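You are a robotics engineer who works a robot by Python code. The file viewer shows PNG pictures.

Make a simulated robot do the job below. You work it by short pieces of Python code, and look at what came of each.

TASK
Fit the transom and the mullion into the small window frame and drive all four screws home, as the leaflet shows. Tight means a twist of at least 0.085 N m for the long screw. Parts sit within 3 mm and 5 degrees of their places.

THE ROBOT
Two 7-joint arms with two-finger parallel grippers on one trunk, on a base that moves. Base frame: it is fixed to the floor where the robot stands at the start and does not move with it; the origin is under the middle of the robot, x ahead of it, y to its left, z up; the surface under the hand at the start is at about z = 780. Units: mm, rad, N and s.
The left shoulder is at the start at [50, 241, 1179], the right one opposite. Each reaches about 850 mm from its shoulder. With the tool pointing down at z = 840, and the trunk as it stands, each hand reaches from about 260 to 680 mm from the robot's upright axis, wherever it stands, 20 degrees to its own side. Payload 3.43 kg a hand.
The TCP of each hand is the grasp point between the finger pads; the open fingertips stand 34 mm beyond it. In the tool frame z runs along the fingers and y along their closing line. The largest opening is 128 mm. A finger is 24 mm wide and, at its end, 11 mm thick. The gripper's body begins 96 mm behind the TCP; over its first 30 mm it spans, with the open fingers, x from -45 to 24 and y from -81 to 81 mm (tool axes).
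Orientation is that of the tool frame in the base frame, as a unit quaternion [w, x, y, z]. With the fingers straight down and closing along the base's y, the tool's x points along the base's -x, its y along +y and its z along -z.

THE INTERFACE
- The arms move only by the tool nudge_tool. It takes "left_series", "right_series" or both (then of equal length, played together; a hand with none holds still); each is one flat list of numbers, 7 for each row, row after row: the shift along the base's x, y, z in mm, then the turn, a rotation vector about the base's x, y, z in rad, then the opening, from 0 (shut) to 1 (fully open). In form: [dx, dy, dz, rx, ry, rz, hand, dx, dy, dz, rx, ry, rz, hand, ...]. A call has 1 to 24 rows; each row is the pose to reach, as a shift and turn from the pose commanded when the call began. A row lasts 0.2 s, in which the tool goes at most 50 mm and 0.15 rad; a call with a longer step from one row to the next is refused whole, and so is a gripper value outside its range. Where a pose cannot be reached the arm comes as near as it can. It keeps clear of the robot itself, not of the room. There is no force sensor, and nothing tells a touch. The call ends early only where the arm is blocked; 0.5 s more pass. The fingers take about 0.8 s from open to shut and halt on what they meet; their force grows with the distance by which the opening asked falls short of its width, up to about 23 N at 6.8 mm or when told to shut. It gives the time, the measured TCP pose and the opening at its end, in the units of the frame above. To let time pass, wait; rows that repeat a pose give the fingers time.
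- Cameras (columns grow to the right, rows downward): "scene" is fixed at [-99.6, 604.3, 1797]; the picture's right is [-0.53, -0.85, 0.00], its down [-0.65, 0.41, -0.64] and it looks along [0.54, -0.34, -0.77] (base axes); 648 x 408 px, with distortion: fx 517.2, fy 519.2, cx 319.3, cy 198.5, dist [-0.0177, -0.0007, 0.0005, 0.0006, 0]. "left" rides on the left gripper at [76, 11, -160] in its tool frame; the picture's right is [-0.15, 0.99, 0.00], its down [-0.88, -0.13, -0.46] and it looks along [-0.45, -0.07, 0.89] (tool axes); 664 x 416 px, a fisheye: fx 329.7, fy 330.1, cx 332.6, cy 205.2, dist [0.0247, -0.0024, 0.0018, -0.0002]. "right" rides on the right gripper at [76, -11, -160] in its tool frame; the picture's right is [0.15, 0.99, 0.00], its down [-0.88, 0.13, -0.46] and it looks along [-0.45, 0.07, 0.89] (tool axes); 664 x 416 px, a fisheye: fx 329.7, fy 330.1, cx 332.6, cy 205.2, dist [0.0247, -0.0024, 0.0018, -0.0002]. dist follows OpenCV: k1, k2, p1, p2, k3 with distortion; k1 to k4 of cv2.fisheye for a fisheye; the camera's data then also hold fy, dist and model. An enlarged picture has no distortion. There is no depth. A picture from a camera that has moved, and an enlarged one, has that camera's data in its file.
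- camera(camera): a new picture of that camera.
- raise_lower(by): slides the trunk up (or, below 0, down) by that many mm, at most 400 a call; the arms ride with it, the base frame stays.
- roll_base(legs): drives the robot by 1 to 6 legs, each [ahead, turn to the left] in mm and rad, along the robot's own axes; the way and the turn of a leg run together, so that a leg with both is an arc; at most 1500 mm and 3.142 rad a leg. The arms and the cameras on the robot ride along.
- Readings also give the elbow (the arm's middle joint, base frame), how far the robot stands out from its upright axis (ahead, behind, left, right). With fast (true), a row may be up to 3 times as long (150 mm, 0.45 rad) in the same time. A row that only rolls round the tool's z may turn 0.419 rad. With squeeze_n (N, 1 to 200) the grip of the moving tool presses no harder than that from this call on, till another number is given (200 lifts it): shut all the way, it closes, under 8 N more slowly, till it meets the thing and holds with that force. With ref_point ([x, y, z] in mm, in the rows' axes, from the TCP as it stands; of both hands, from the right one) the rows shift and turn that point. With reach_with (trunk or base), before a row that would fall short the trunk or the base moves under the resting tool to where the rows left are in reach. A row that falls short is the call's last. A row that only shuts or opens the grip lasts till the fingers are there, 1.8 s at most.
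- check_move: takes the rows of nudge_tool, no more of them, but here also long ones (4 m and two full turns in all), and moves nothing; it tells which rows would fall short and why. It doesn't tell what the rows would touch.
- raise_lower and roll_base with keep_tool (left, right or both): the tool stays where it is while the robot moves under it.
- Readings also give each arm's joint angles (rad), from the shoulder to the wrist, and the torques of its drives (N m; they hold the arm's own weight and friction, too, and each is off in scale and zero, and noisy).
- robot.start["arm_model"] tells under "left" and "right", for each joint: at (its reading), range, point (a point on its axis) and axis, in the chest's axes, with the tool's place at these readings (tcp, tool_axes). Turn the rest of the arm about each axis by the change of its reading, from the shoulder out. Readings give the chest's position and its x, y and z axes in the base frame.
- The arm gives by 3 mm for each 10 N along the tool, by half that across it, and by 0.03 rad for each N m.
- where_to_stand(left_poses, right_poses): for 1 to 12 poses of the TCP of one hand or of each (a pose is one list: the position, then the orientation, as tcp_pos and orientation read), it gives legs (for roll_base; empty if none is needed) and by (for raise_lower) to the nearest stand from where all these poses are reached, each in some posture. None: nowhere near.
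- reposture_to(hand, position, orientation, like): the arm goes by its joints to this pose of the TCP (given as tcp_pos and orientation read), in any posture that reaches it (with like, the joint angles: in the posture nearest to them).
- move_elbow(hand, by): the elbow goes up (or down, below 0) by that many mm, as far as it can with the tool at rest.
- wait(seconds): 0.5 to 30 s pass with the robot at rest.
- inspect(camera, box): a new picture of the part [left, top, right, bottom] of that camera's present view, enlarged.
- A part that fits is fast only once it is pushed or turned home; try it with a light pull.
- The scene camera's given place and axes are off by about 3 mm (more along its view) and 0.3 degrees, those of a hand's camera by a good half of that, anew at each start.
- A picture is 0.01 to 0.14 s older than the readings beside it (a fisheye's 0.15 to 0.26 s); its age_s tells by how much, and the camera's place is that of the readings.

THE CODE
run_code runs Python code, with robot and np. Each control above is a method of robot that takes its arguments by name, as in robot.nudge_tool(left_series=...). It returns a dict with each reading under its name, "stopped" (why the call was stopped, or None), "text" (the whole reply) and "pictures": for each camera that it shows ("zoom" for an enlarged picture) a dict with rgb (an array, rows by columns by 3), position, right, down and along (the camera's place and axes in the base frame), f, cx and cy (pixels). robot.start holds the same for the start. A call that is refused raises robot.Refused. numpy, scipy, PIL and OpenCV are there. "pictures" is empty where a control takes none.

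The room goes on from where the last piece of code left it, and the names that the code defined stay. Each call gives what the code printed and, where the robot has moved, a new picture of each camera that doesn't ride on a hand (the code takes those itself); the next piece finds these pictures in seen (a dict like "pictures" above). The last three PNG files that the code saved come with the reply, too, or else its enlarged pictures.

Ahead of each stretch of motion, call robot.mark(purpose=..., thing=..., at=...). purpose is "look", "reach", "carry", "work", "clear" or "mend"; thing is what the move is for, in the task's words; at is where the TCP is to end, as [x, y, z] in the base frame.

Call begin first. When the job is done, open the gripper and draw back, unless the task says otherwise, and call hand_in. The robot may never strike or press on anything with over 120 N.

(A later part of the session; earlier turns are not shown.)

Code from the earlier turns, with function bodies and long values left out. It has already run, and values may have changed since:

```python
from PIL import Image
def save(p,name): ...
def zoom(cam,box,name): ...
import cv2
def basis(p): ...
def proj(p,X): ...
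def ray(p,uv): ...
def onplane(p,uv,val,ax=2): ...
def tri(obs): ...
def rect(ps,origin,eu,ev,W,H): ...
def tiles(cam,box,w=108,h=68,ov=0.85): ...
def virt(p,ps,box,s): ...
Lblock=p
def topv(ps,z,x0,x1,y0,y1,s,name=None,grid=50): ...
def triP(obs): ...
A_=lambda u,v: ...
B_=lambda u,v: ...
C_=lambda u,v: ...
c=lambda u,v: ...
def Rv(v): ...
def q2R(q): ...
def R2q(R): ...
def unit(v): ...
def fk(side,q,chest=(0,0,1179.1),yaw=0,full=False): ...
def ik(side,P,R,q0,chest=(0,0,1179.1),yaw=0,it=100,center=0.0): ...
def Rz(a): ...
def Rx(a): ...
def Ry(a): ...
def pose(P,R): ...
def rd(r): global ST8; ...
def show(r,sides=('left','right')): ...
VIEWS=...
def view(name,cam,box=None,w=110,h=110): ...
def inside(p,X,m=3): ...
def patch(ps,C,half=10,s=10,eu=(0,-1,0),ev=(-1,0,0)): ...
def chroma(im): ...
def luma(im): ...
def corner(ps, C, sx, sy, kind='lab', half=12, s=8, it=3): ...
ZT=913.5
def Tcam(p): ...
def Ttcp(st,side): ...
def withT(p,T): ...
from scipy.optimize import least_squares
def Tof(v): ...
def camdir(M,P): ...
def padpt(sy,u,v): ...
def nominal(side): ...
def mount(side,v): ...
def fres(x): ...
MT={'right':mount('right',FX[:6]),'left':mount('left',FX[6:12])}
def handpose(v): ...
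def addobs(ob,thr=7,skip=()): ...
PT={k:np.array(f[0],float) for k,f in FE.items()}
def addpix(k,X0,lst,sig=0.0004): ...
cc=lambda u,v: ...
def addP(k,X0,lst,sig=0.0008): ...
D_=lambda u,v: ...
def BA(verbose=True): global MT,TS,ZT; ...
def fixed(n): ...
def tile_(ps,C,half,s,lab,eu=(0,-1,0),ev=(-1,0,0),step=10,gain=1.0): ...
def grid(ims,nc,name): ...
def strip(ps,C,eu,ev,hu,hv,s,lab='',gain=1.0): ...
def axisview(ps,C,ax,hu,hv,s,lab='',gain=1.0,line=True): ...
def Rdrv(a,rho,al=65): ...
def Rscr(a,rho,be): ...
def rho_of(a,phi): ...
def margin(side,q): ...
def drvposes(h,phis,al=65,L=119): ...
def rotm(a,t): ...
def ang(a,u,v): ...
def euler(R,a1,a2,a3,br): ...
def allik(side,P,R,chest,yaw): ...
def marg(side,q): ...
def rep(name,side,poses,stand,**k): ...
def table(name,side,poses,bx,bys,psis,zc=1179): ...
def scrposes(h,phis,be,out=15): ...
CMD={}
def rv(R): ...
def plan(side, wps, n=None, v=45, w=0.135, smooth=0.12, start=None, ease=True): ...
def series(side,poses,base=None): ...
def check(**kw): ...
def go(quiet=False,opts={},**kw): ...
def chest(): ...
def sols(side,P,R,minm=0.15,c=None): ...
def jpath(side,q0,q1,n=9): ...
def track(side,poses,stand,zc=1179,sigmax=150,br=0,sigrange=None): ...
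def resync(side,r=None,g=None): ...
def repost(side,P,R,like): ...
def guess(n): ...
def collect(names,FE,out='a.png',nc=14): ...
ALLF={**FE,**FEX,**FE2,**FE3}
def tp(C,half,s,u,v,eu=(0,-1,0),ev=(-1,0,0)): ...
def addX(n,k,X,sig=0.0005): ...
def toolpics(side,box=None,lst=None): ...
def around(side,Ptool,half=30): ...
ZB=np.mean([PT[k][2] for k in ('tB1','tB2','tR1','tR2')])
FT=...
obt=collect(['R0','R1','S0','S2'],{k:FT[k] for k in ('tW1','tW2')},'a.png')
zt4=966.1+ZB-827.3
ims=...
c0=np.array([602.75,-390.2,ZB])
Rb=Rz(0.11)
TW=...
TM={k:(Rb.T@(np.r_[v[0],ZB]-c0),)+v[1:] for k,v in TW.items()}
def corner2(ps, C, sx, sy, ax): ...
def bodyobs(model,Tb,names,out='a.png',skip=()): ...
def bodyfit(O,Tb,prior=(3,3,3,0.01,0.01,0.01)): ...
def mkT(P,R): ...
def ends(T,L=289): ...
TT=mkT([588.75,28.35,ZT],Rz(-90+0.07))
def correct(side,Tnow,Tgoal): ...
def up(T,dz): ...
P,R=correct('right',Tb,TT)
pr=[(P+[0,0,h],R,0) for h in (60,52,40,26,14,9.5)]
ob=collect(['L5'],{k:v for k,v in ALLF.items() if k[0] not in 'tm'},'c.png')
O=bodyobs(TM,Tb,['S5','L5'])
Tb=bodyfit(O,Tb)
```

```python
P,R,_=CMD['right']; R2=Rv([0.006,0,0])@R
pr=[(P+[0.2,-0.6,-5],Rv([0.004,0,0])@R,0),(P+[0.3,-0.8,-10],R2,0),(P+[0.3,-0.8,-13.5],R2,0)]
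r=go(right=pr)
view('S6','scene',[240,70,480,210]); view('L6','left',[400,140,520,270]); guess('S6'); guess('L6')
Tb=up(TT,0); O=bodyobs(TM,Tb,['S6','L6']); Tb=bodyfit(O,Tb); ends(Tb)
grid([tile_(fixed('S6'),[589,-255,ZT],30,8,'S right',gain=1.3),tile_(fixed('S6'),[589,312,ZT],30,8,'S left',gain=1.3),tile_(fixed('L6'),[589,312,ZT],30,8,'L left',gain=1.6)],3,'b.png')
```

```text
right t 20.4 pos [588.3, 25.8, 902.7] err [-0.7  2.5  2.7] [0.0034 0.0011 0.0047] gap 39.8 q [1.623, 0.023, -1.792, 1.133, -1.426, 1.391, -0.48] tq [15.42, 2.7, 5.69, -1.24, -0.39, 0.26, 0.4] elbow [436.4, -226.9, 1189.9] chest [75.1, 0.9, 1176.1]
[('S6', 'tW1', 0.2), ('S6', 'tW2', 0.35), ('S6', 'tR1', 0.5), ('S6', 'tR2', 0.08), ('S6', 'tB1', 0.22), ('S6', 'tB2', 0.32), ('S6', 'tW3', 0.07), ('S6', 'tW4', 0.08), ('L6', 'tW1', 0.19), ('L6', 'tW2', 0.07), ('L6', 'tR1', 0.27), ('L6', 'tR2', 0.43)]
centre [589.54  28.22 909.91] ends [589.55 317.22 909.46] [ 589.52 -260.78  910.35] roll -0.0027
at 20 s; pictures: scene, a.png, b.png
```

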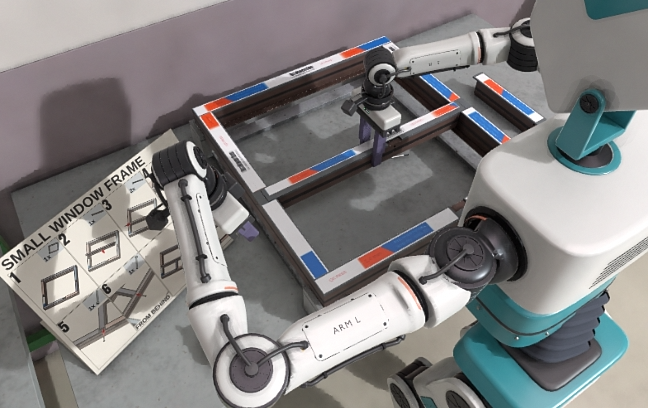

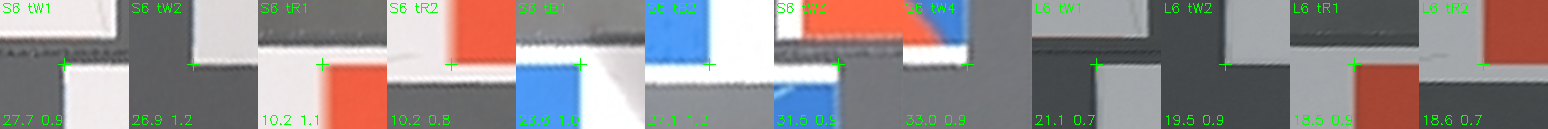

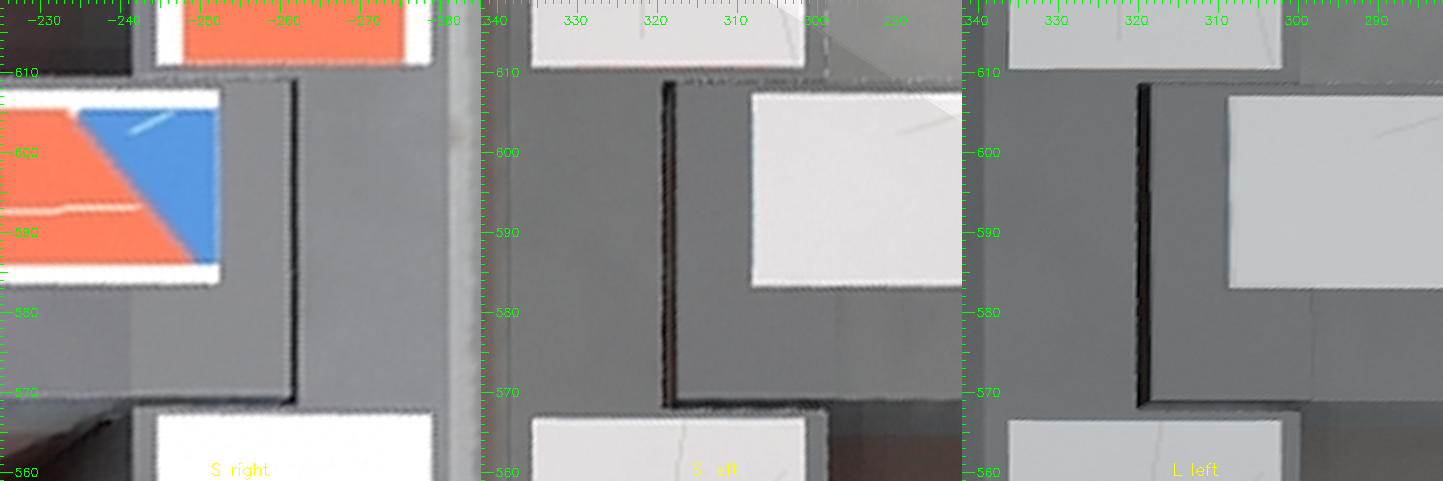

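```python
VIEWS['L0']['ps'].append(Lblock)
view('S7','scene',[195,305,262,375]); guess('S7')
ims=[tile_(fixed(n),[379,529,834],36,9,n,gain=1.2) for n in ('S7','L0','L1')]
ims+=[strip(fixed(n),[379,509,820],(1,0,0),(0,0,-1),36,36,9,n,1.2) for n in ('R1',)]
grid(ims,3,'a.png'); print(PT['blk0'],PT['blk1'],PT['blk2'],PT['blk3'])
```

```text
[418.5227 488.905  813.1307] [338.8902 567.7559 814.6037] [339.5104 489.1055 814.0681] [339.139  489.0246 779.7804]
at 20 s; pictures: a.png
```

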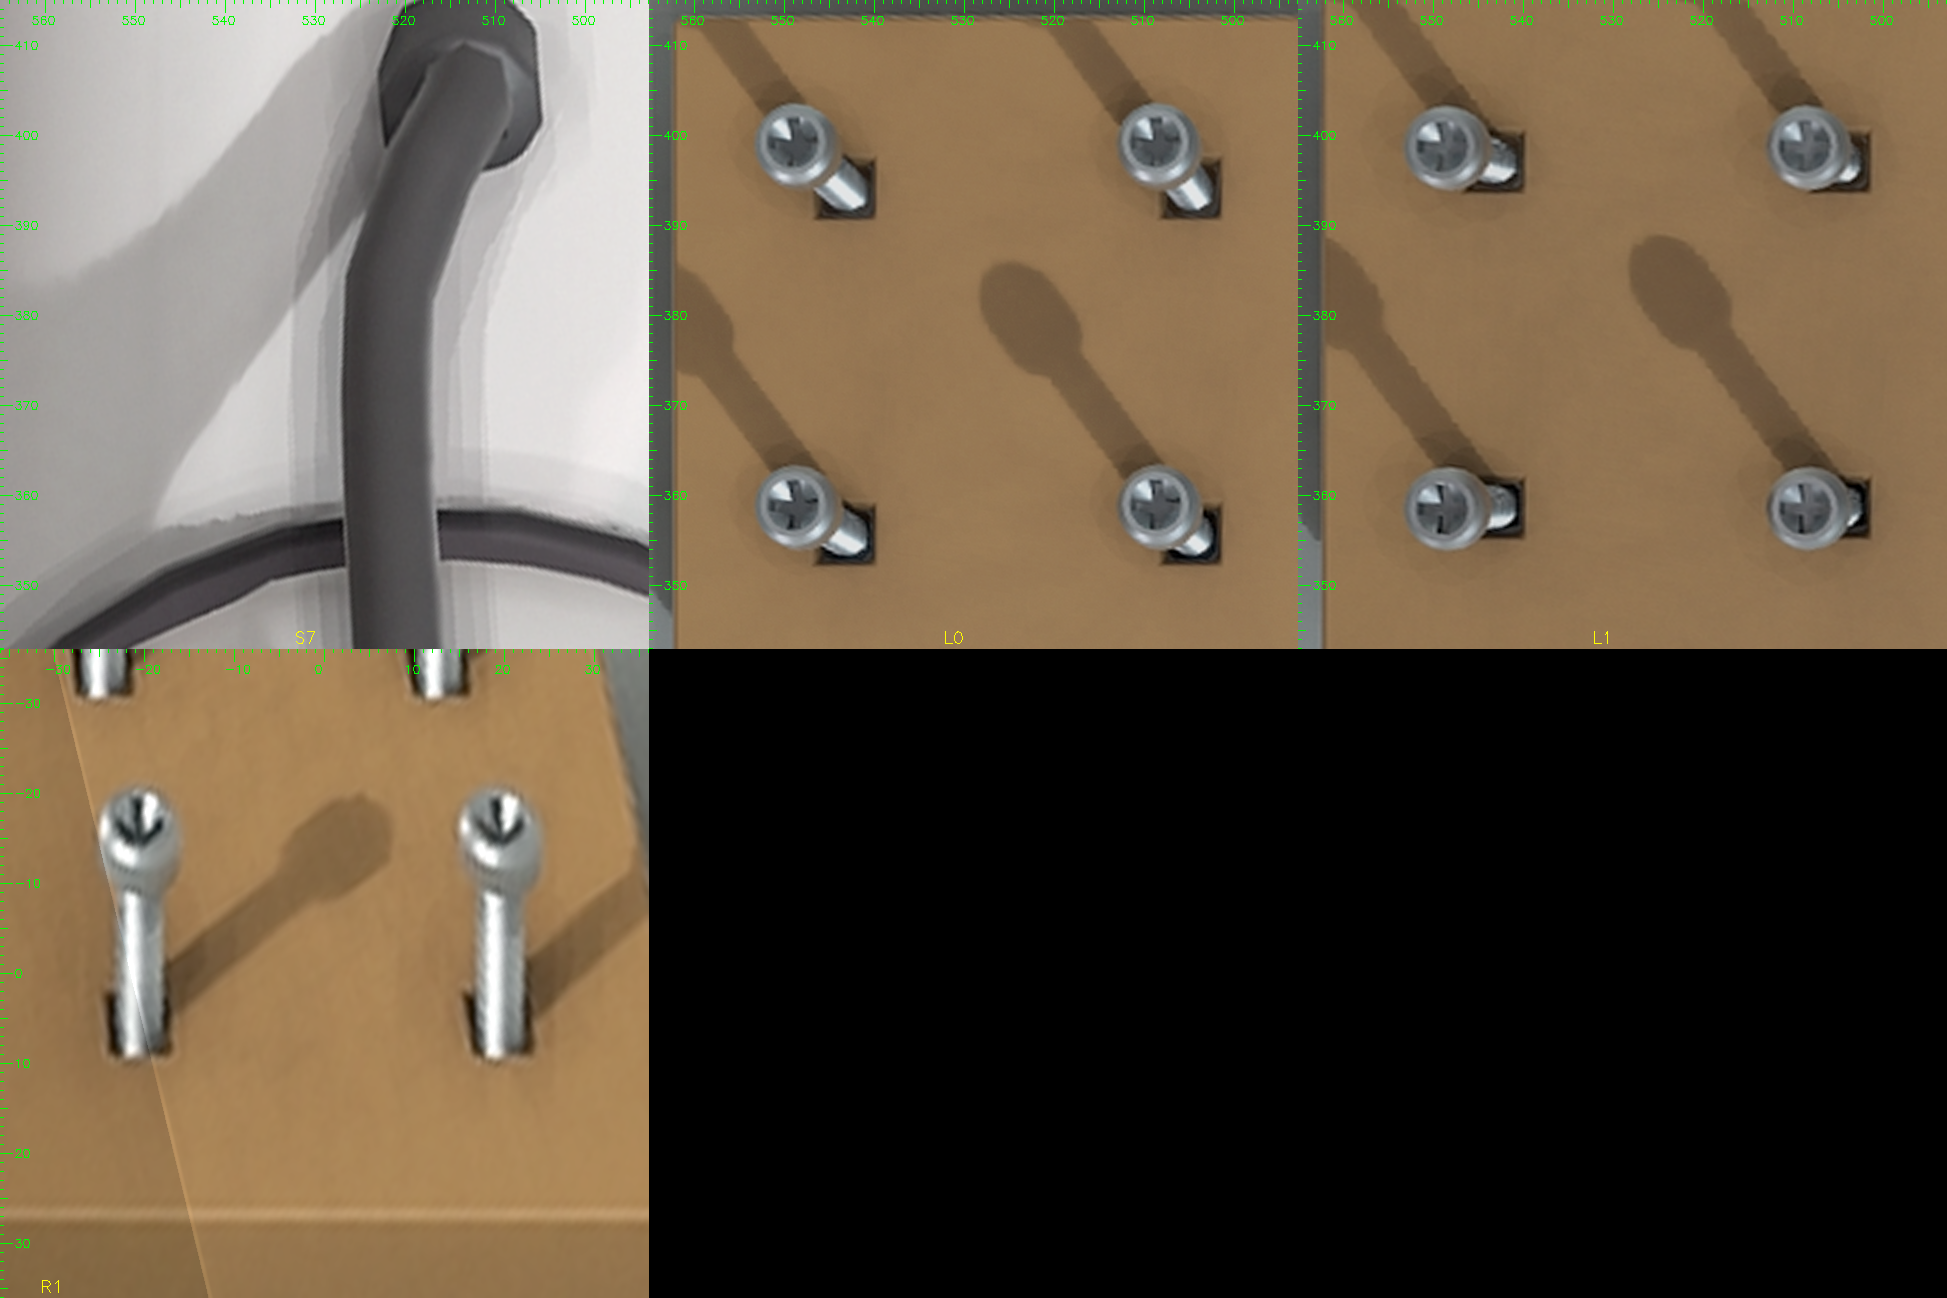

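```python
HOLE={'left':(np.array([588.7,338.7,893.4]),np.array([0.0012,-1,0.])),'right':(np.array([589.2,-282.2,893.4]),np.array([-0.0012,1,0.])),
'front':(np.array([309.0,-32.1,893.4]),np.array([1,0.0012,0.])),'rear':(np.array([609.4,-31.9,893.4]),np.array([-1,-0.0012,0.]))}
SCR=[np.array(p+[834.7]) for p in ([358.6,508.3],[398.7,508.3],[358.6,548.3],[398.8,548.4])]
def full(side,poses,stand,**k):
    m,D,p=track(side,poses,stand,**k); print(stand,k,'margin',m)
    if p:
        for (q,s),d in zip(p,D): print('   ',q,s,d)
for br in (1,-1):
    for stand in [(75,0,0),(75,0,-15)]:
        rep('left b55 br%d'%br,'left',scrposes('left',np.linspace(-15,85,11),55),stand,br=br,sigrange=(-140,10))
        for rho in ([-1,0,0],[-1,-0.5,0],[-1,1,0],[0,1,0]):
            R=Rscr([0,0,-1],rho,55); rep('   pick %s'%rho,'left',[(SCR[0]-28*R[:,2]+[0,0,h],R) for h in (0,80)],stand,br=br,sigrange=(-140,10))
```

```text
left b55 br1 (75, 0, 0) margin 0.01 d 588 588 450 ((array([ 1.63,  0.76, -2.15,  0.68, -0.55,  1.63, -1.71]), -60), (array([-0.21,  0.53,  0.39,  1.62, -1.12,  0.92, -2.99]), -138))
   pick [-1, 0, 0] (75, 0, 0) margin 0.47 d 330 330 290 ((array([-0.61,  0.07,  1.12,  2.13, -1.82,  1.19,  2.26]), -138), (array([-0.64,  0.19,  1.25,  2.28, -1.76,  1.31,  2.49]), -138))
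   pick [-1, -0.5, 0] (75, 0, 0) margin None d 260 260 208 
   pick [-1, 1, 0] (75, 0, 0) margin 0.38 d 469 469 442 ((array([-0.66,  0.68,  0.96,  1.52, -1.27,  1.54,  1.62]), -120), (array([-0.77,  0.75,  1.13,  1.65, -1.17,  1.58,  1.8 ]), -120))
   pick [0, 1, 0] (75, 0, 0) margin 0.25 d 570 570 549 ((array([ 0.37,  1.41, -0.89,  0.87, -0.63,  1.75,  0.78]), -66), (array([-0.16,  1.63, -0.4 ,  1.05, -0.46,  1.75,  0.85]), -60))
left b55 br1 (75, 0, -15) margin 0.0 d 546 546 433 ((array([ 0.78,  1.25, -0.69,  1.06, -1.2 ,  1.79, -1.45]), -102), (array([-0.45,  0.34,  0.85,  1.7 , -1.12,  1.07, -3.  ]), -138))
   pick [-1, 0, 0] (75, 0, -15) margin 0.29 d 350 350 313 ((array([-0.86, -0.09,  1.33,  2.06, -1.54,  1.07,  2.1 ]), -120), (array([-0.86, -0.05,  1.54,  2.2 , -1.52,  1.24,  2.32]), -126))
   pick [-1, -0.5, 0] (75, 0, -15) margin None d 273 273 223 
   pick [-1, 1, 0] (75, 0, -15) margin 0.22 d 482 482 456 ((array([-0.84,  0.44,  1.31,  1.46, -1.27,  1.67,  1.52]), -120), (array([-0.87,  0.47,  1.49,  1.59, -1.21,  1.78,  1.72]), -126))
   pick [0, 1, 0] (75, 0, -15) margin 0.29 d 567 567 545 ((array([ 0.71,  1.67, -1.99,  0.9 ,  0.  ,  1.68,  0.37]), -18), (array([ 0.3 ,  1.88, -1.57,  1.07,  0.03,  1.72,  0.4 ]), -18))
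left b55 br-1 (75, 0, 0) margin 0.33 d 588 588 450 ((array([ 1.59,  0.78, -2.02,  0.68,  2.5 , -1.65,  1.46]), -66), (array([-0.29,  0.75,  0.21,  1.62,  2.36, -0.73, -0.03]), -120))
   pick [-1, 0, 0] (75, 0, 0) margin 0.47 d 330 330 290 ((array([-0.61,  0.07,  1.12,  2.13,  1.32, -1.19, -0.89]), -138), (array([-0.64,  0.19,  1.25,  2.28,  1.38, -1.31, -0.65]), -138))
   pick [-1, -0.5, 0] (75, 0, 0) margin None d 260 260 208 
   pick [-1, 1, 0] (75, 0, 0) margin 0.38 d 469 469 442 ((array([-0.66,  0.68,  0.96,  1.52,  1.87, -1.54, -1.52]), -120), (array([-0.77,  0.75,  1.13,  1.65,  1.97, -1.58, -1.34]), -120))
   pick [0, 1, 0] (75, 0, 0) margin 0.23 d 570 570 549 ((array([ 0.62,  1.43, -1.23,  0.87,  2.61, -1.72, -2.39]), -60), (array([ 0.75,  1.59, -1.21,  1.05,  2.6 , -1.78, -2.24]), -66))
left b55 br-1 (75, 0, -15) margin 0.19 d 546 546 433 ((array([ 0.78,  1.25, -0.69,  1.06,  1.94, -1.79,  1.69]), -102), (array([-0.45,  0.34,  0.85,  1.7 ,  2.02, -1.07,  0.14]), -138))
   pick [-1, 0, 0] (75, 0, -15) margin 0.29 d 350 350 313 ((array([-0.86, -0.09,  1.33,  2.06,  1.6 , -1.07, -1.04]), -120), (array([-0.86, -0.05,  1.54,  2.2 ,  1.62, -1.24, -0.82]), -126))
   pick [-1, -0.5, 0] (75, 0, -15) margin None d 273 273 223 
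   pick [-1, 1, 0] (75, 0, -15) margin 0.22 d 482 482 456 ((array([-0.84,  0.44,  1.31,  1.46,  1.87, -1.67, -1.62]), -120), (array([-0.87,  0.47,  1.49,  1.59,  1.93, -1.78, -1.42]), -126))
   pick [0, 1, 0] (75, 0, -15) margin 0.04 d 567 567 545 ((array([ 2.25,  1.43,  2.37,  0.9 , -2.78, -1.71, -2.96]), 6), (array([ 2.78,  1.23,  1.84,  1.07, -2.79, -1.76, -2.95]), 6))
at 20 s; pictures: none, as the robot has not moved
```

```python
BE=55; GS=np.array([4.5,0,27.5])   # where the head's middle sits in the tool
def pick_pose(i,rho,be=BE,g=GS):
    R=Rscr([0,0,-1],rho,be); return SCR[i]-R@g,R
def hole_pose(h,phi,out,be=BE,g=GS):
    P,a=HOLE[h]; R=Rscr(a,rho_of(a,phi),be); return P-a*out-R@g,R
for rho in ([-1,0,0],[-1,0.5,0],[-1,1,0]):
    P1,R1=pick_pose(1,rho); g=24/128
    seq=[(P1+[0,0,60],R1,g),(P1,R1,g),(P1+[0,0,70],R1,0)]+[hole_pose('left',40,70)+(0,),hole_pose('left',40,12)+(0,)]+[hole_pose('left',ph,12)+(0,) for ph in (55,70,85,60,35,10,-15,10,35,60,85)]
    print(rho,np.degrees(np.linalg.norm(rv(R1@CMD['left'][1].T))),np.degrees(np.linalg.norm(rv(seq[3][1]@R1.T)))); check(left=seq)
```

```text
[-1, 0, 0] 86.45436357109764 100.31536476229277
left hand would fall short: row 8, 11, 12, 13, 14, 16 (row 8: joint 1 at its end (1 is at the shoulder); short by 3.0 mm and 0.122 rad; another posture of the arm reaches the last pose; with reach_with the robot looks for a place from which the rows are in reach)
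[-1, 0.5, 0] 63.353952960041596 112.60730656339608
every row is in reach
[-1, 1, 0] 49.13208603662722 122.96834203055438
every row is in reach
at 20 s; pictures: scene
```

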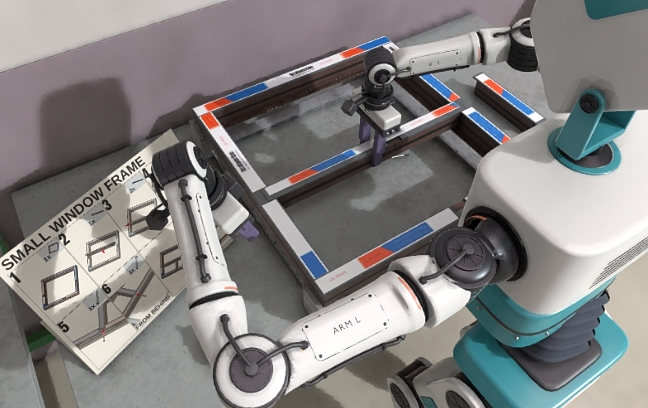

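```python
def boxpts(x,y,z,d=8):
    g=[np.linspace(a,b,max(2,int((b-a)/d)+1)) for a,b in (x,y,z)]; P=np.stack(np.meshgrid(*g),-1).reshape(-1,3)
    m=np.zeros(len(P),bool)
    for k,(a,b) in enumerate((x,y,z)): m|=(P[:,k]==a)|(P[:,k]==b)
    return P[m]
def handpts(side,gap):
    h=gap/2; parts={}
    f=np.vstack([boxpts((-12,12),(h,h+11),(0,34),5),boxpts((-13,13),(h,h+17),(-102,0))]); parts['finger']=(np.vstack([f,f*[1,-1,1]]),0)
    parts['body']=(np.vstack([boxpts((-24,24),(-66,66),(-150,-98)),boxpts((-45,-24),(-50,50),(-126,-96))]),0)
    parts['neck']=(np.array([[0,0,z] for z in range(-150,-200,-10)],float),40); parts['wrist']=(np.array([[0,0,-236.]]),52)
    parts['cam']=(np.array([[84,11 if side=='left' else -11,-172.],[60,0,-182]]),26); return parts
BOXES={'table':([250,-740,740],[1030,800,780]),'railF':([309,-282,850],[349,339,910]),'railL':([309,299,850],[940,339,910]),'railR':([309,-282,850],[940,-242,910]),'railB':([895,-282,850],[940,339,910]),
'transom':([569,-242,855],[609.5,299,910]),'postFL':([283,265,780],[365,366,868]),'postFR':([283,-308,780],[365,-208,868]),'postBL':([880,265,780],[965,366,868]),'postBR':([880,-308,780],[965,-208,868]),
'block':([339,489,780],[419,568,814]),'mullion0':([477,-495,780],[729,-452,835]),'wall':([1030,-2000,0],[1100,2000,2500])}
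for i,s_ in enumerate(SCR): BOXES['scr%d'%i]=(list(s_[:2]-4.5)+[814],list(s_[:2]+4.5)+[837])
l1,l2,l3=PT['lf1'],PT['lf2'],PT['lf3']; ln=unit(np.cross(l1-l2,l3-l2)); ln*=np.sign(ln[2]); le1=unit(l3-l2); le2=np.cross(ln,le1); le2*=np.sign(le2[2])
def sdbox(P,lo,hi):
    q=np.maximum(np.array(lo)-P,P-np.array(hi)); return np.linalg.norm(np.maximum(q,0),axis=1)+np.minimum(q.max(1),0)
def envd(P):
    D={k:sdbox(P,*b) for k,b in BOXES.items()}; Q=(P-l2)@np.array([le1,le2,ln]).T; D['leaflet']=sdbox(Q,[-12,-14,-60],[416,306,0]); return D
def clear(side,poses,extra=None,ignore=(),top=4,gap=None):
    worst={}
    for i,(P,R,g) in enumerate(poses):
        parts=handpts(side,gap if gap is not None else max(g*128,9)); parts.update(extra or {})
        for nm,(pts,rad) in parts.items():
            for k,d in envd(pts@R.T+P).items():
                if k in ignore or (nm,k) in ignore: continue
                m=d.min()-rad
                if m<worst.get((nm,k),(1e9,))[0]: worst[nm,k]=(round(float(m),1),i)
    print(sorted([(v,k) for k,v in worst.items()])[:top])
print(ln,le1,le2)
rho1=[-1,0.5,0]; P1,R1=pick_pose(0,rho1); g=24/128
pl=plan('left',[(P1+[0,0,45],R1,g)],n=10); clear('left',pl+[(P1,R1,g)],ignore=('scr0',),top=6)
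for ph in (-20,-15,-10,80,85,90): print(ph,end=' '); clear('left',[hole_pose('left',ph,12)+(18/128,)],ignore=('scr0',),top=3)
P,R,_=CMD['right']; pr=[(P+[0,0,2.5],R,60/128)]*2+plan('right',[(P+[0,0,70],R,64/128),(np.array([480,-130,1060]),R,64/128)],n=8)
check(left=pl,right=pr);
```

```text
[-0.8024 -0.3203  0.5035] [ 0.37   -0.929  -0.0015] [0.4682 0.1851 0.864 ]
[((7.2, 10), ('finger', 'scr2')), ((10.8, 10), ('finger', 'block')), ((17.0, 10), ('finger', 'scr1')), ((25.4, 10), ('finger', 'scr3')), ((44.8, 10), ('finger', 'table')), ((101.3, 10), ('cam', 'table'))]
-20 [((1.8, 0), ('finger', 'railL')), ((6.5, 0), ('body', 'leaflet')), ((22.9, 0), ('wrist', 'leaflet'))]
-15 [((1.8, 0), ('finger', 'railL')), ((15.9, 0), ('body', 'leaflet')), ((40.0, 0), ('wrist', 'leaflet'))]
-10 [((1.8, 0), ('finger', 'railL')), ((24.4, 0), ('body', 'leaflet')), ((41.8, 0), ('finger', 'transom'))]
80 [((1.8, 0), ('finger', 'railL')), ((35.4, 0), ('cam', 'railL')), ((37.1, 0), ('cam', 'postFL'))]
85 [((1.8, 0), ('finger', 'railL')), ((23.1, 0), ('cam', 'postFL')), ((25.2, 0), ('wrist', 'scr1'))]
90 [((1.8, 0), ('finger', 'railL')), ((7.5, 0), ('wrist', 'scr1')), ((13.5, 0), ('cam', 'postFL'))]
every row is in reach
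at 20 s; pictures: scene
```

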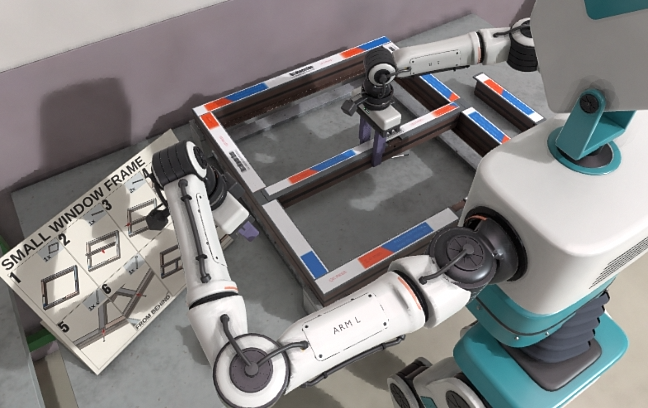

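```python
robot.mark(purpose='reach',thing='long screw',at=[float(v) for v in P1])
P,R,_=CMD['right']; pr=[(P+[0,0,2.5],R,60/128)]*3+plan('right',[(P+[0,0,75],R,64/128),(np.array([480,-130,1060]),R,64/128)],n=8,start=(P+[0,0,2.5],R,60/128))
pl=plan('left',[(P1+[0,0,45],R1,g)],n=11)
r=go(left=pl,right=pr)
view('L8','left',[230,30,450,200],w=80,h=80); save(VIEWS['L8']['p'],'l.png'); guess('L8')
view('S8','scene',[195,305,262,375]); guess('S8')
grid([tile_(fixed(n),[379,529,836.5],36,9,n,gain=1.2) for n in ('S8','L8')],2,'a.png')
```

```text
left t 23.1 pos [340.7, 519.2, 898.2] err [-0.1  2.  -1. ] [-0.003   0.0012 -0.0023] gap 24.1 q [1.901, 2.436, -2.089, 1.864, 2.199, -0.941, -1.361] tq [-2.95, -3.21, 7.68, 3.22, 0.48, 0.19, -0.1] elbow [-84.8, 454.1, 1101.5] chest [76.7, -0.4, 1182.8]
right t 23.1 pos [480.0, -129.9, 1059.2] err [ 0.   0.1 -0.8] [ 0.0006 -0.0017 -0.001 ] gap 63.9 q [1.927, 0.637, -1.628, 1.899, -1.253, 1.623, -0.302] tq [11.78, -0.54, 6.88, -1.9, 0.07, -0.06, 0.08] elbow [367.8, -409.3, 1273.8] chest [76.7, -0.4, 1182.8]
at 23 s; pictures: scene, l.png, a.png
```

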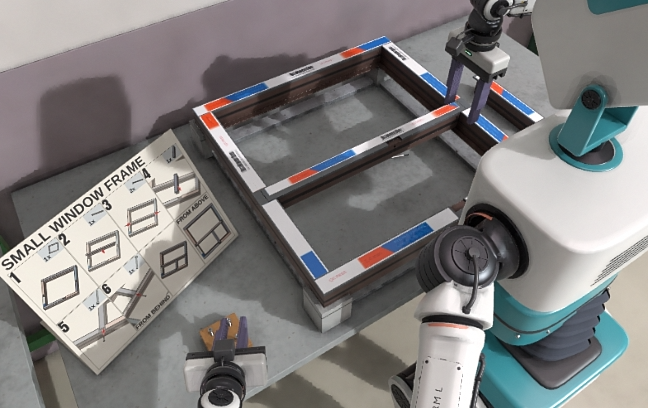

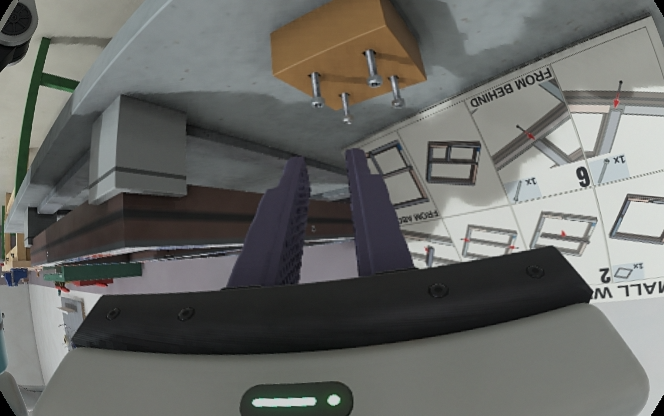

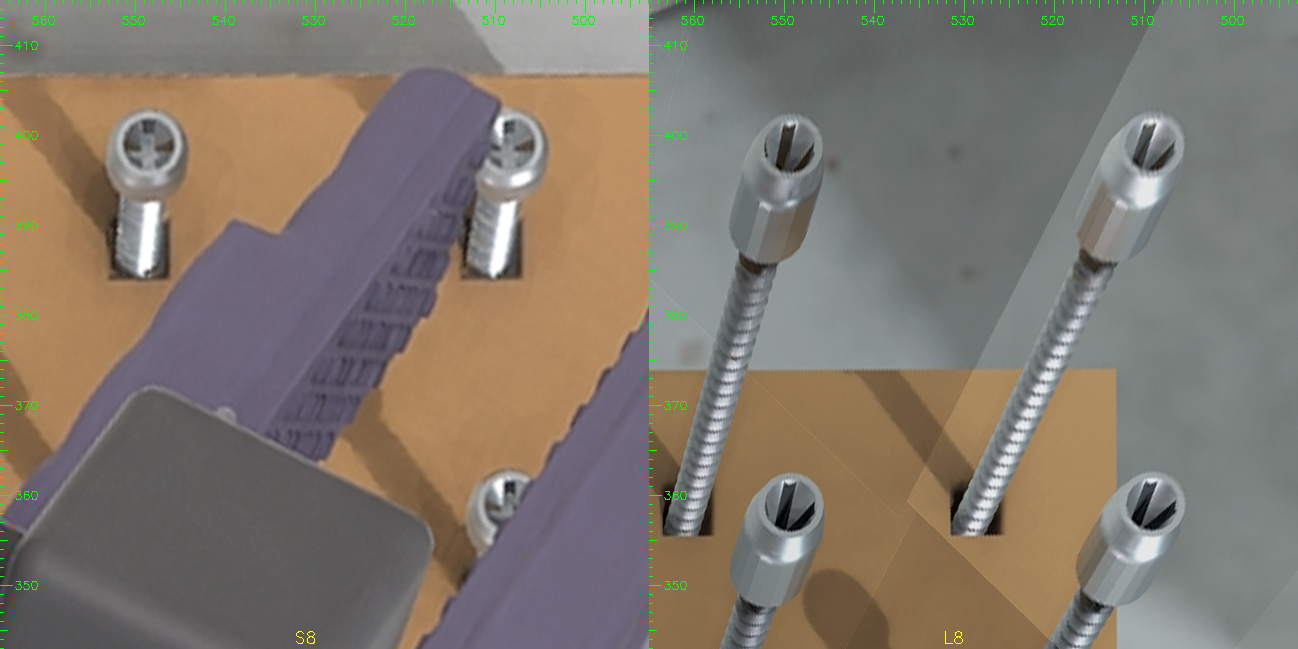

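```python
H=VIEWS['L8']['T']@np.linalg.inv(MT['left'])
Image.fromarray(axisview(fixed('L8'),[358.8,509.2,826],(0,0,-1),16,9,40,'L8',1.2)[0]).save('b.png')
d=np.array([358.8,509.2,834.7])-(H[:3,:3]@GS+H[:3,3]); print(d)
P,R,g=CMD['left']; r=go(left=[(P+d*f,R,g) for f in (0.4,0.8,1.0)])
def padview(side,half=22,s=18,C=(4.5,0,27.5),gain=1.3,lab=''):
    ps=toolpics(side,around(side,C,40)); return strip(ps,C,(0,0,1),(-1,0,0),half,half,s,lab,gain),ps
ps=toolpics('left',around('left',GS,40)); save(ps[0],'a.png')
US=np.array([np.sin(np.radians(BE)),0,np.cos(np.radians(BE))])
im,ev=axisview(ps,GS,US,22,20,18,'L',1.3); Image.fromarray(im).save('c.png'); print(ev)
```

```text
[  0.3159  -0.7739 -43.2116]
left t 24.0 pos [341.1, 517.1, 856.6] err [0.  0.7 0.7] [-0.0017 -0.001  -0.0012] gap 24.1 q [1.929, 2.407, -2.22, 1.799, 2.238, -0.871, -1.477] tq [-2.85, -3.54, 7.05, 3.19, 0.48, 0.17, -0.11] elbow [-76.8, 461.6, 1089.7] chest [75.9, 0.6, 1179.7]
[-0.04    0.9976  0.0572]
at 24 s; pictures: scene, b.png, a.png, c.png
```

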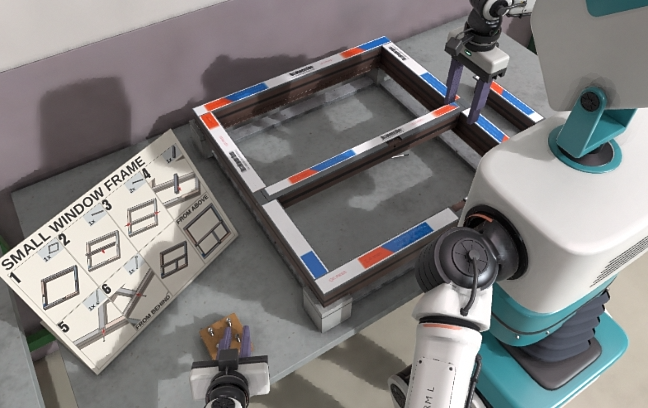

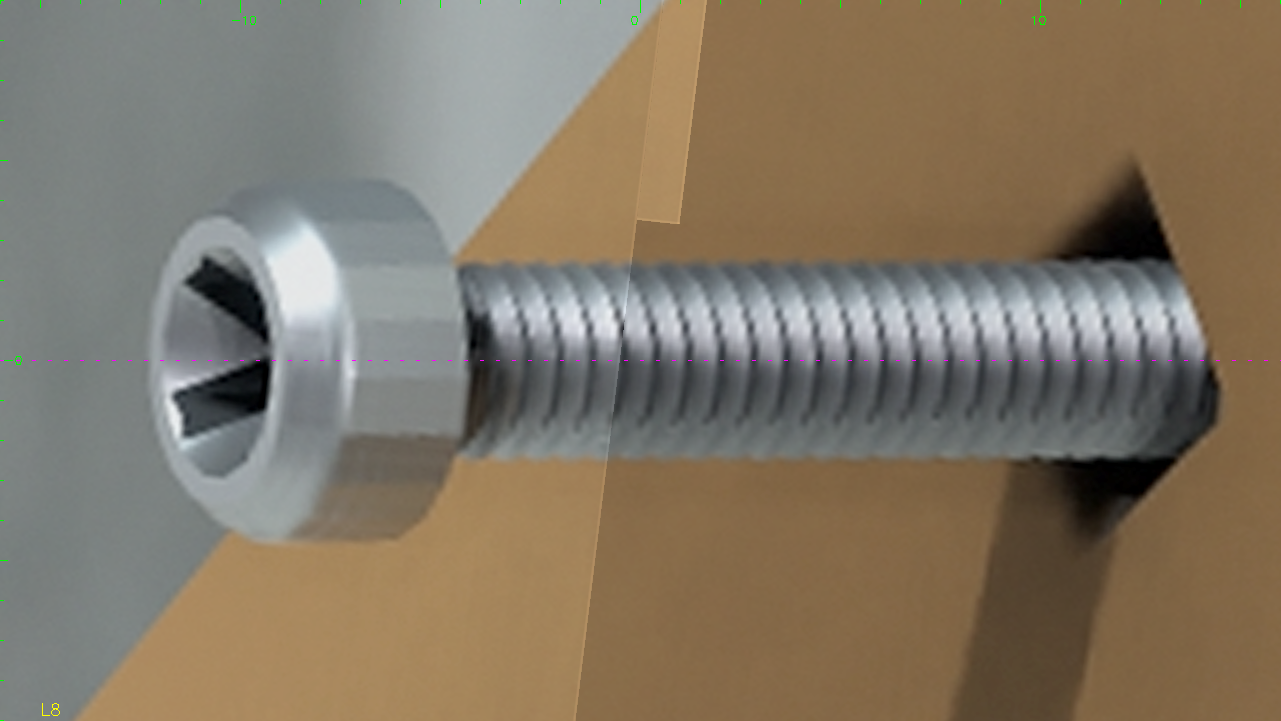

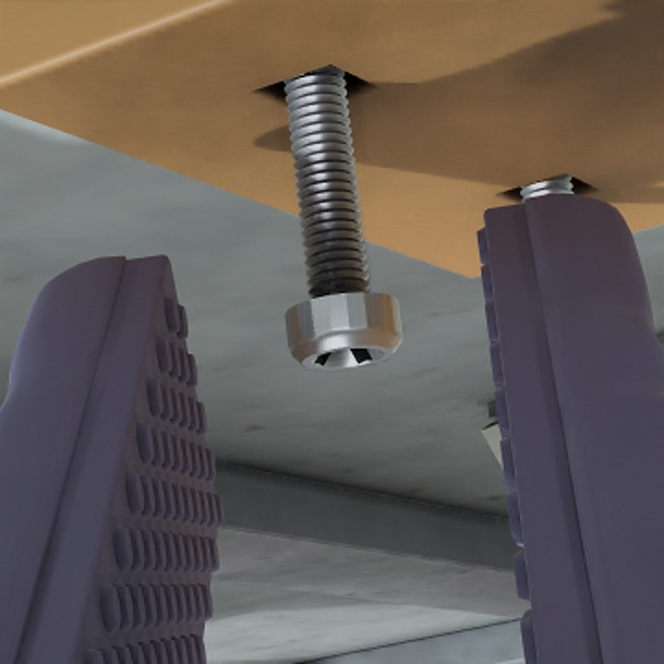

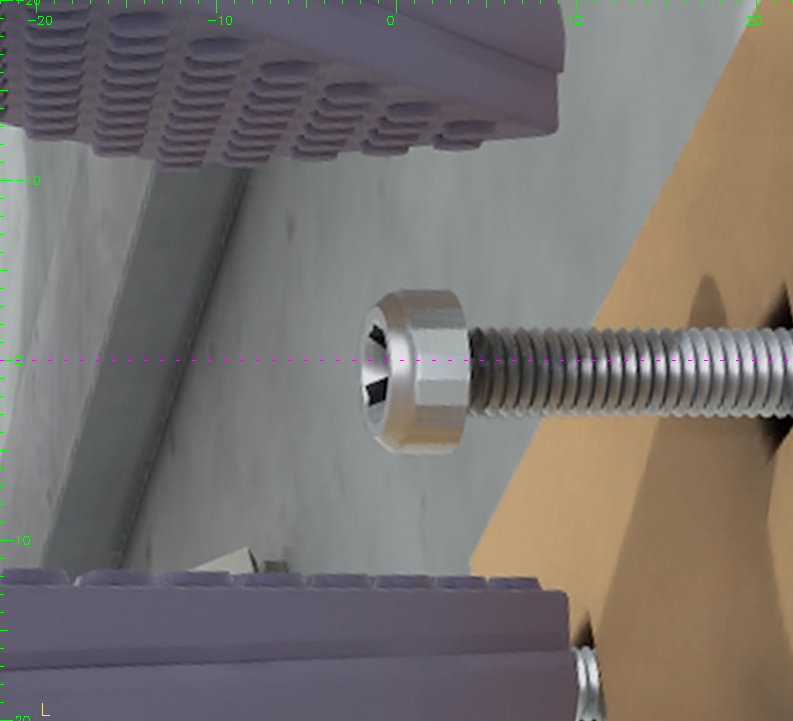

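```python
P,R,g=CMD['left']; P=P+R[:,1]*0.5
robot.mark(purpose='carry',thing='long screw',at=[589,366,905])
r=go(left=[(P,R,14/128),(P,R,0),(P,R,0)]+[(P+[0,0,h],R,0) for h in (4,16,32,46,55)])
def screwview(side,name='a.png',g=None,u=None,hu=36,hv=10,s=24):
    g=GS if g is None else g; u=US if u is None else u
    ps=toolpics(side,lst=[around(side,g+k*u,34) for k in (5,25,45)])
    im,ev=axisview(ps,g+25*u,u,hu,hv,s,side,1.3); Image.fromarray(im).save(name); return ps
ps=screwview('left')
view('S9','scene',[185,295,262,375]); save(VIEWS['S9']['ps'][1],'b.png')
```

```text
left t 26.6 pos [340.7, 515.9, 909.9] err [-0.6 -1.  -1. ] [ 0.0002  0.0032 -0.0029] gap 7.9 q [1.82, 2.421, -2.035, 1.899, 2.251, -0.915, -1.354] tq [-2.14, -1.76, 7.11, 2.19, 0.65, 0.07, -0.19] elbow [-88.4, 456.7, 1116.5] chest [75.9, 0.5, 1179.6]
at 27 s; pictures: scene, a.png, b.png
```

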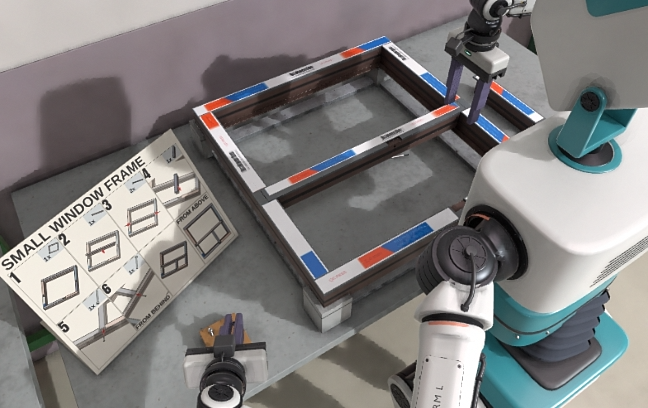

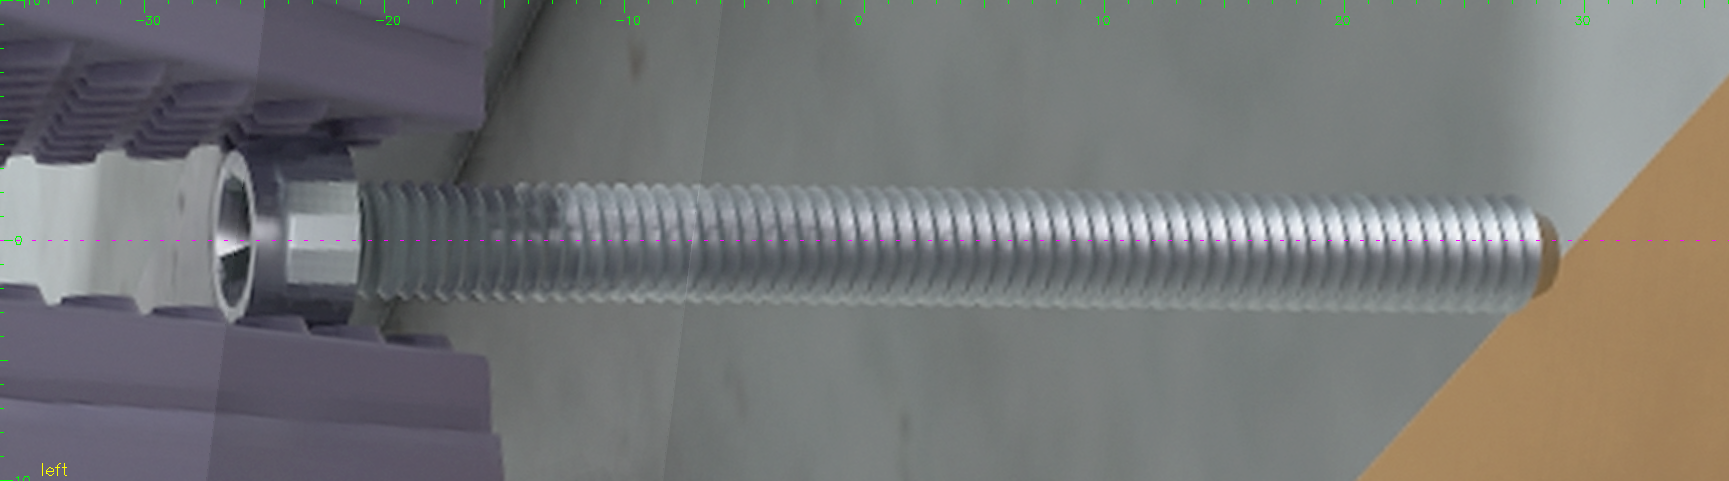

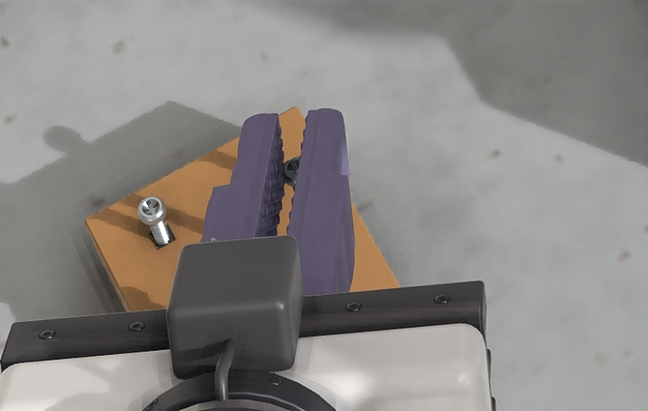

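```python
BOXES['scr0x']=BOXES.pop('scr0'); del BOXES['scr0x']
_hp=handpts
def handpts(side,gap):
    parts=_hp(side,gap); parts['body']=(np.vstack([boxpts((-24,24),(-66,66),(-150,-98)),boxpts((-47,-24),(-20,20),(-150,-96))]),0); return parts
GS1=GS+0.9*US   # head middle
SX={'screw':(np.array([GS1+k*US for k in range(0,53,4)]),2.5)}
P2,R2=hole_pose('left',78,60,g=GS1); P,R,_=CMD['left']
Rm=Rv(rv(R2@R.T)*0.25)@R
pl=plan('left',[(P+(P2-P)*0.15+[0,0,32],Rm,0),(P2+[-10,14,6],Rv(rv(R2@R.T)*0.92)@R,0),(P2,R2,0)],n=16,smooth=0.1)
clear('left',pl,SX,top=6); check(left=pl)
check(left=pl+[hole_pose('left',78,12)+(0,)]+[hole_pose('left',ph,12)+(0,) for ph in (55,25,-15,25,55,85)]);
```

```text
[((5.2, 15), ('screw', 'railL')), ((27.2, 0), ('screw', 'block')), ((28.7, 1), ('screw', 'scr1')), ((33.4, 14), ('body', 'scr1')), ((40.2, 0), ('screw', 'scr2')), ((42.7, 13), ('body', 'scr3'))]
left hand would fall short: row 14, 15, 16 (row 14: joint 1, 2, 3 at its end (1 is at the shoulder); short by 15.0 mm and 0.087 rad; another posture of the arm reaches the last pose; with reach_with the robot looks for a place from which the rows are in reach)
left hand would fall short: row 14, 15, 16, 17, 18, 19, 20, 21, 22, 23 (row 14: joint 1, 2, 3 at its end (1 is at the shoulder); short by 15.0 mm and 0.087 rad; another posture of the arm reaches the last pose; with reach_with the robot looks for a place from which the rows are in reach)
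at 27 s; pictures: scene
```

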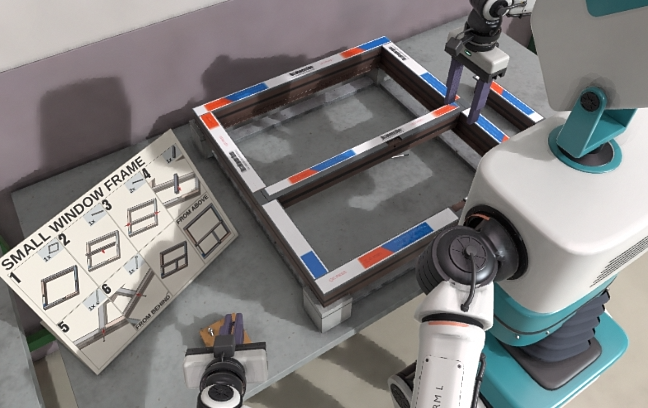

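```python
def jposes(side,q0,q1,n=21,g=0):
    return [fk(side,np.array(q0)*(1-s)+s*np.array(q1),*chest())+(g,) for s in np.linspace(0,1,n)]
q0=ST8['left_joint angles']
for ph in (78,55):
  P2,R2=hole_pose('left',ph,72,g=GS1)
  for q,m,sg in sols('left',P2,R2,0.12):
    if abs(sg)>130 or round(sg)%12 or q[5]>0: continue
    ps_=jposes('left',q0,q); A=np.array([p[0] for p in ps_]); u=unit(A[-1]-A[0]); dev=np.linalg.norm(np.cross(A-A[0],u),axis=1).max()
    print(ph,np.round(q,2),round(m,2),round(sg),'dev',round(dev),'zmin',round(A[:,2].min()),end=' '); clear('left',ps_,SX,top=3)
```

```text
78 [-0.23  0.82  0.3   1.48  2.26 -0.89  0.16] 0.61 -120 dev 115 zmin 898 [((-3.3, 19), ('screw', 'railL')), ((9.2, 18), ('screw', 'transom')), ((11.8, 18), ('finger', 'railL'))]
78 [-0.29  0.95  0.18  1.48  2.5  -0.79  0.03] 0.36 -108 dev 111 zmin 898 [((-7.7, 19), ('screw', 'railL')), ((5.5, 17), ('screw', 'transom')), ((10.5, 17), ('finger', 'railL'))]
78 [ 0.48  1.47 -1.21  1.48 -2.56 -0.77 -0.79] 0.3 -60 dev 365 zmin 860 [((9.0, 1), ('screw', 'block')), ((10.9, 2), ('screw', 'table')), ((17.2, 20), ('screw', 'railL'))]
55 [-0.78  1.82  0.01  1.55 -2.68 -0.64 -0.26] 0.19 -48 dev 438 zmin 890 [((17.2, 20), ('screw', 'railL')), ((22.5, 0), ('screw', 'block')), ((33.2, 0), ('screw', 'scr1'))]
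55 [-0.81  1.96 -0.12  1.55 -2.38 -0.73 -0.45] 0.34 -36 dev 447 zmin 885 [((17.2, 20), ('screw', 'railL')), ((22.5, 0), ('screw', 'block')), ((32.3, 1), ('screw', 'table'))]
55 [-0.86  2.11 -0.22  1.55 -2.14 -0.84 -0.59] 0.29 -24 dev 461 zmin 881 [((17.2, 20), ('screw', 'railL')), ((22.5, 0), ('screw', 'block')), ((28.3, 18), ('finger', 'leaflet'))]
55 [-0.93  2.25 -0.32  1.55 -1.94 -0.98 -0.67] 0.22 -12 dev 481 zmin 877 [((17.2, 20), ('screw', 'railL')), ((22.5, 0), ('screw', 'block')), ((25.6, 18), ('finger', 'leaflet'))]
55 [-1.    2.38 -0.41  1.55 -1.77 -1.12 -0.72] 0.15 0 dev 503 zmin 873 [((17.2, 20), ('screw', 'railL')), ((22.5, 0), ('screw', 'block')), ((25.7, 18), ('finger', 'leaflet'))]
55 [-0.13  0.95  0.28  1.55  1.87 -1.03  0.83] 0.98 -120 dev 115 zmin 905 [((-4.2, 19), ('screw', 'railL')), ((19.0, 17), ('screw', 'transom')), ((20.5, 1), ('screw', 'scr2'))]
55 [-0.2   1.09  0.18  1.55  2.06 -0.89  0.76] 0.8 -108 dev 114 zmin 905 [((-5.4, 18), ('screw', 'railL')), ((19.5, 1), ('screw', 'scr2')), ((22.5, 0), ('screw', 'block'))]
55 [-0.24  1.23  0.07  1.55  2.29 -0.77  0.64] 0.57 -96 dev 114 zmin 905 [((-2.7, 18), ('screw', 'railL')), ((19.0, 1), ('screw', 'scr2')), ((22.5, 0), ('screw', 'block'))]
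55 [-0.24  1.38 -0.08  1.55  2.56 -0.67  0.47] 0.3 -84 dev 114 zmin 905 [((8.5, 18), ('screw', 'railL')), ((19.2, 1), ('screw', 'scr2')), ((22.5, 0), ('screw', 'block'))]
55 [ 1.86  0.4   2.42  1.55 -1.32 -1.56 -0.71] 0.15 36 dev 726 zmin 905 [((17.2, 20), ('screw', 'railL')), ((22.5, 0), ('screw', 'block')), ((33.2, 0), ('screw', 'scr1'))]
55 [ 1.75  0.29  2.3   1.55 -1.17 -1.7  -0.66] 0.26 48 dev 717 zmin 905 [((17.2, 20), ('screw', 'railL')), ((22.5, 0), ('screw', 'block')), ((33.2, 0), ('screw', 'scr1'))]
55 [ 1.64  0.2   2.18  1.55 -1.01 -1.84 -0.59] 0.17 60 dev 707 zmin 905 [((17.2, 20), ('screw', 'railL')), ((22.5, 0), ('screw', 'block')), ((33.2, 0), ('screw', 'scr1'))]
at 27 s; pictures: none, as the robot has not moved
```

```python
for ph,off in ((65,[-70,45,60]),(65,[-50,50,70]),(70,[-90,40,50]),(55,[-60,40,70])):
  P2,R2=hole_pose('left',ph,60,g=GS1); P2=P2+off
  for q,m,sg in sols('left',P2,R2,0.25):
    if abs(sg)>130 or round(sg)%12 or q[5]>0 or q[1]>1.5 or sg>0: continue
    ps_=jposes('left',q0,q); A=np.array([p[0] for p in ps_]); u=unit(A[-1]-A[0]); dev=np.linalg.norm(np.cross(A-A[0],u),axis=1).max()
    print(ph,np.round(P2),np.round(q,2),round(m,2),round(sg),'dev',round(dev),'zmin',round(A[:,2].min()),end=' '); clear('left',ps_,SX,top=3)
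```

```text
65 [501. 464. 962.] [-0.5   0.87  0.72  1.71  2.06 -1.1   0.65] 0.65 -120 dev 108 zmin 911 [((22.5, 0), ('screw', 'block')), ((25.9, 1), ('screw', 'scr2')), ((33.2, 0), ('screw', 'scr1'))]
65 [501. 464. 962.] [-0.67  0.99  0.72  1.71  2.24 -0.96  0.55] 0.48 -108 dev 103 zmin 911 [((22.5, 0), ('screw', 'block')), ((24.9, 1), ('screw', 'scr2')), ((29.7, 12), ('screw', 'railL'))]
65 [501. 464. 962.] [-0.88  1.11  0.76  1.71  2.47 -0.85  0.41] 0.27 -96 dev 102 zmin 911 [((20.1, 12), ('screw', 'railL')), ((22.5, 0), ('screw', 'block')), ((24.5, 1), ('screw', 'scr2'))]
65 [521. 469. 972.] [-0.43  0.93  0.67  1.66  2.06 -1.08  0.67] 0.72 -120 dev 103 zmin 911 [((22.5, 0), ('screw', 'block')), ((25.0, 1), ('screw', 'scr2')), ((33.2, 0), ('screw', 'scr1'))]
65 [521. 469. 972.] [-0.6   1.05  0.67  1.66  2.26 -0.95  0.57] 0.55 -108 dev 97 zmin 911 [((22.5, 0), ('screw', 'block')), ((24.2, 1), ('screw', 'scr2')), ((33.2, 0), ('screw', 'scr1'))]
65 [521. 469. 972.] [-0.82  1.17  0.72  1.66  2.48 -0.85  0.43] 0.33 -96 dev 95 zmin 911 [((22.5, 0), ('screw', 'block')), ((23.8, 1), ('screw', 'scr2')), ((30.8, 12), ('screw', 'railL'))]
70 [480. 459. 950.] [-0.56  0.78  0.75  1.74  2.11 -1.08  0.5 ] 0.59 -120 dev 115 zmin 911 [((22.5, 0), ('screw', 'block')), ((27.0, 1), ('screw', 'scr2')), ((32.1, 10), ('screw', 'railL'))]
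70 [480. 459. 950.] [-0.72  0.9   0.73  1.74  2.31 -0.95  0.39] 0.43 -108 dev 111 zmin 911 [((20.1, 11), ('screw', 'railL')), ((22.5, 0), ('screw', 'block')), ((26.0, 1), ('screw', 'scr2'))]
55 [512. 459. 975.] [-0.43  0.98  0.69  1.71  1.95 -1.17  0.92] 0.73 -120 dev 83 zmin 911 [((22.5, 0), ('screw', 'block')), ((25.1, 1), ('screw', 'scr2')), ((33.2, 0), ('screw', 'scr1'))]
55 [512. 459. 975.] [-0.62  1.1   0.72  1.71  2.12 -1.03  0.84] 0.53 -108 dev 87 zmin 911 [((22.5, 0), ('screw', 'block')), ((24.1, 1), ('screw', 'scr2')), ((33.2, 0), ('screw', 'scr1'))]
55 [512. 459. 975.] [-0.89  1.21  0.83  1.71  2.32 -0.9   0.72] 0.26 -96 dev 92 zmin 911 [((22.5, 0), ('screw', 'block')), ((23.7, 1), ('screw', 'scr2')), ((28.8, 13), ('screw', 'railL'))]
at 27 s; pictures: none, as the robot has not moved
```

```python
P2,R2=hole_pose('left',65,60,g=GS1)
r=repost('left',P2+[-50,50,70],R2,[-0.43,0.93,0.67,1.66,2.06,-1.08,0.67]); print(r['left_finger_gap'])
ps=screwview('left')
P2,R2=hole_pose('left',78,58,g=GS1)
pl=plan('left',[(P2+[-4,12,6],Rv(rv(R2@CMD['left'][1].T)*0.85)@CMD['left'][1],0),(P2,R2,0)],n=6)
clear('left',pl,SX); check(left=pl+[hole_pose('left',78,12)+(0,)]+[hole_pose('left',ph,12)+(0,) for ph in (55,25,5,-15,5,25,55,85,55,25,-15)]);
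```

```text
t: 32.2 None pos [519.9, 470.2, 971.2] err [-0.6  1.2 -0.6] [ 0.005   0.0006 -0.0045] q [-0.41, 0.925, 0.663, 1.649, 2.051, -1.1, 0.674] elbow [69.4, 495.5, 1013.4] chest [76.0, 0.6, 1179.6]
7.8
[((3.2, 5), ('screw', 'railL')), ((35.7, 5), ('body', 'scr1')), ((43.2, 5), ('screw', 'transom')), ((45.7, 5), ('finger', 'leaflet'))]
every row is in reach
at 32 s; pictures: scene, a.png
```

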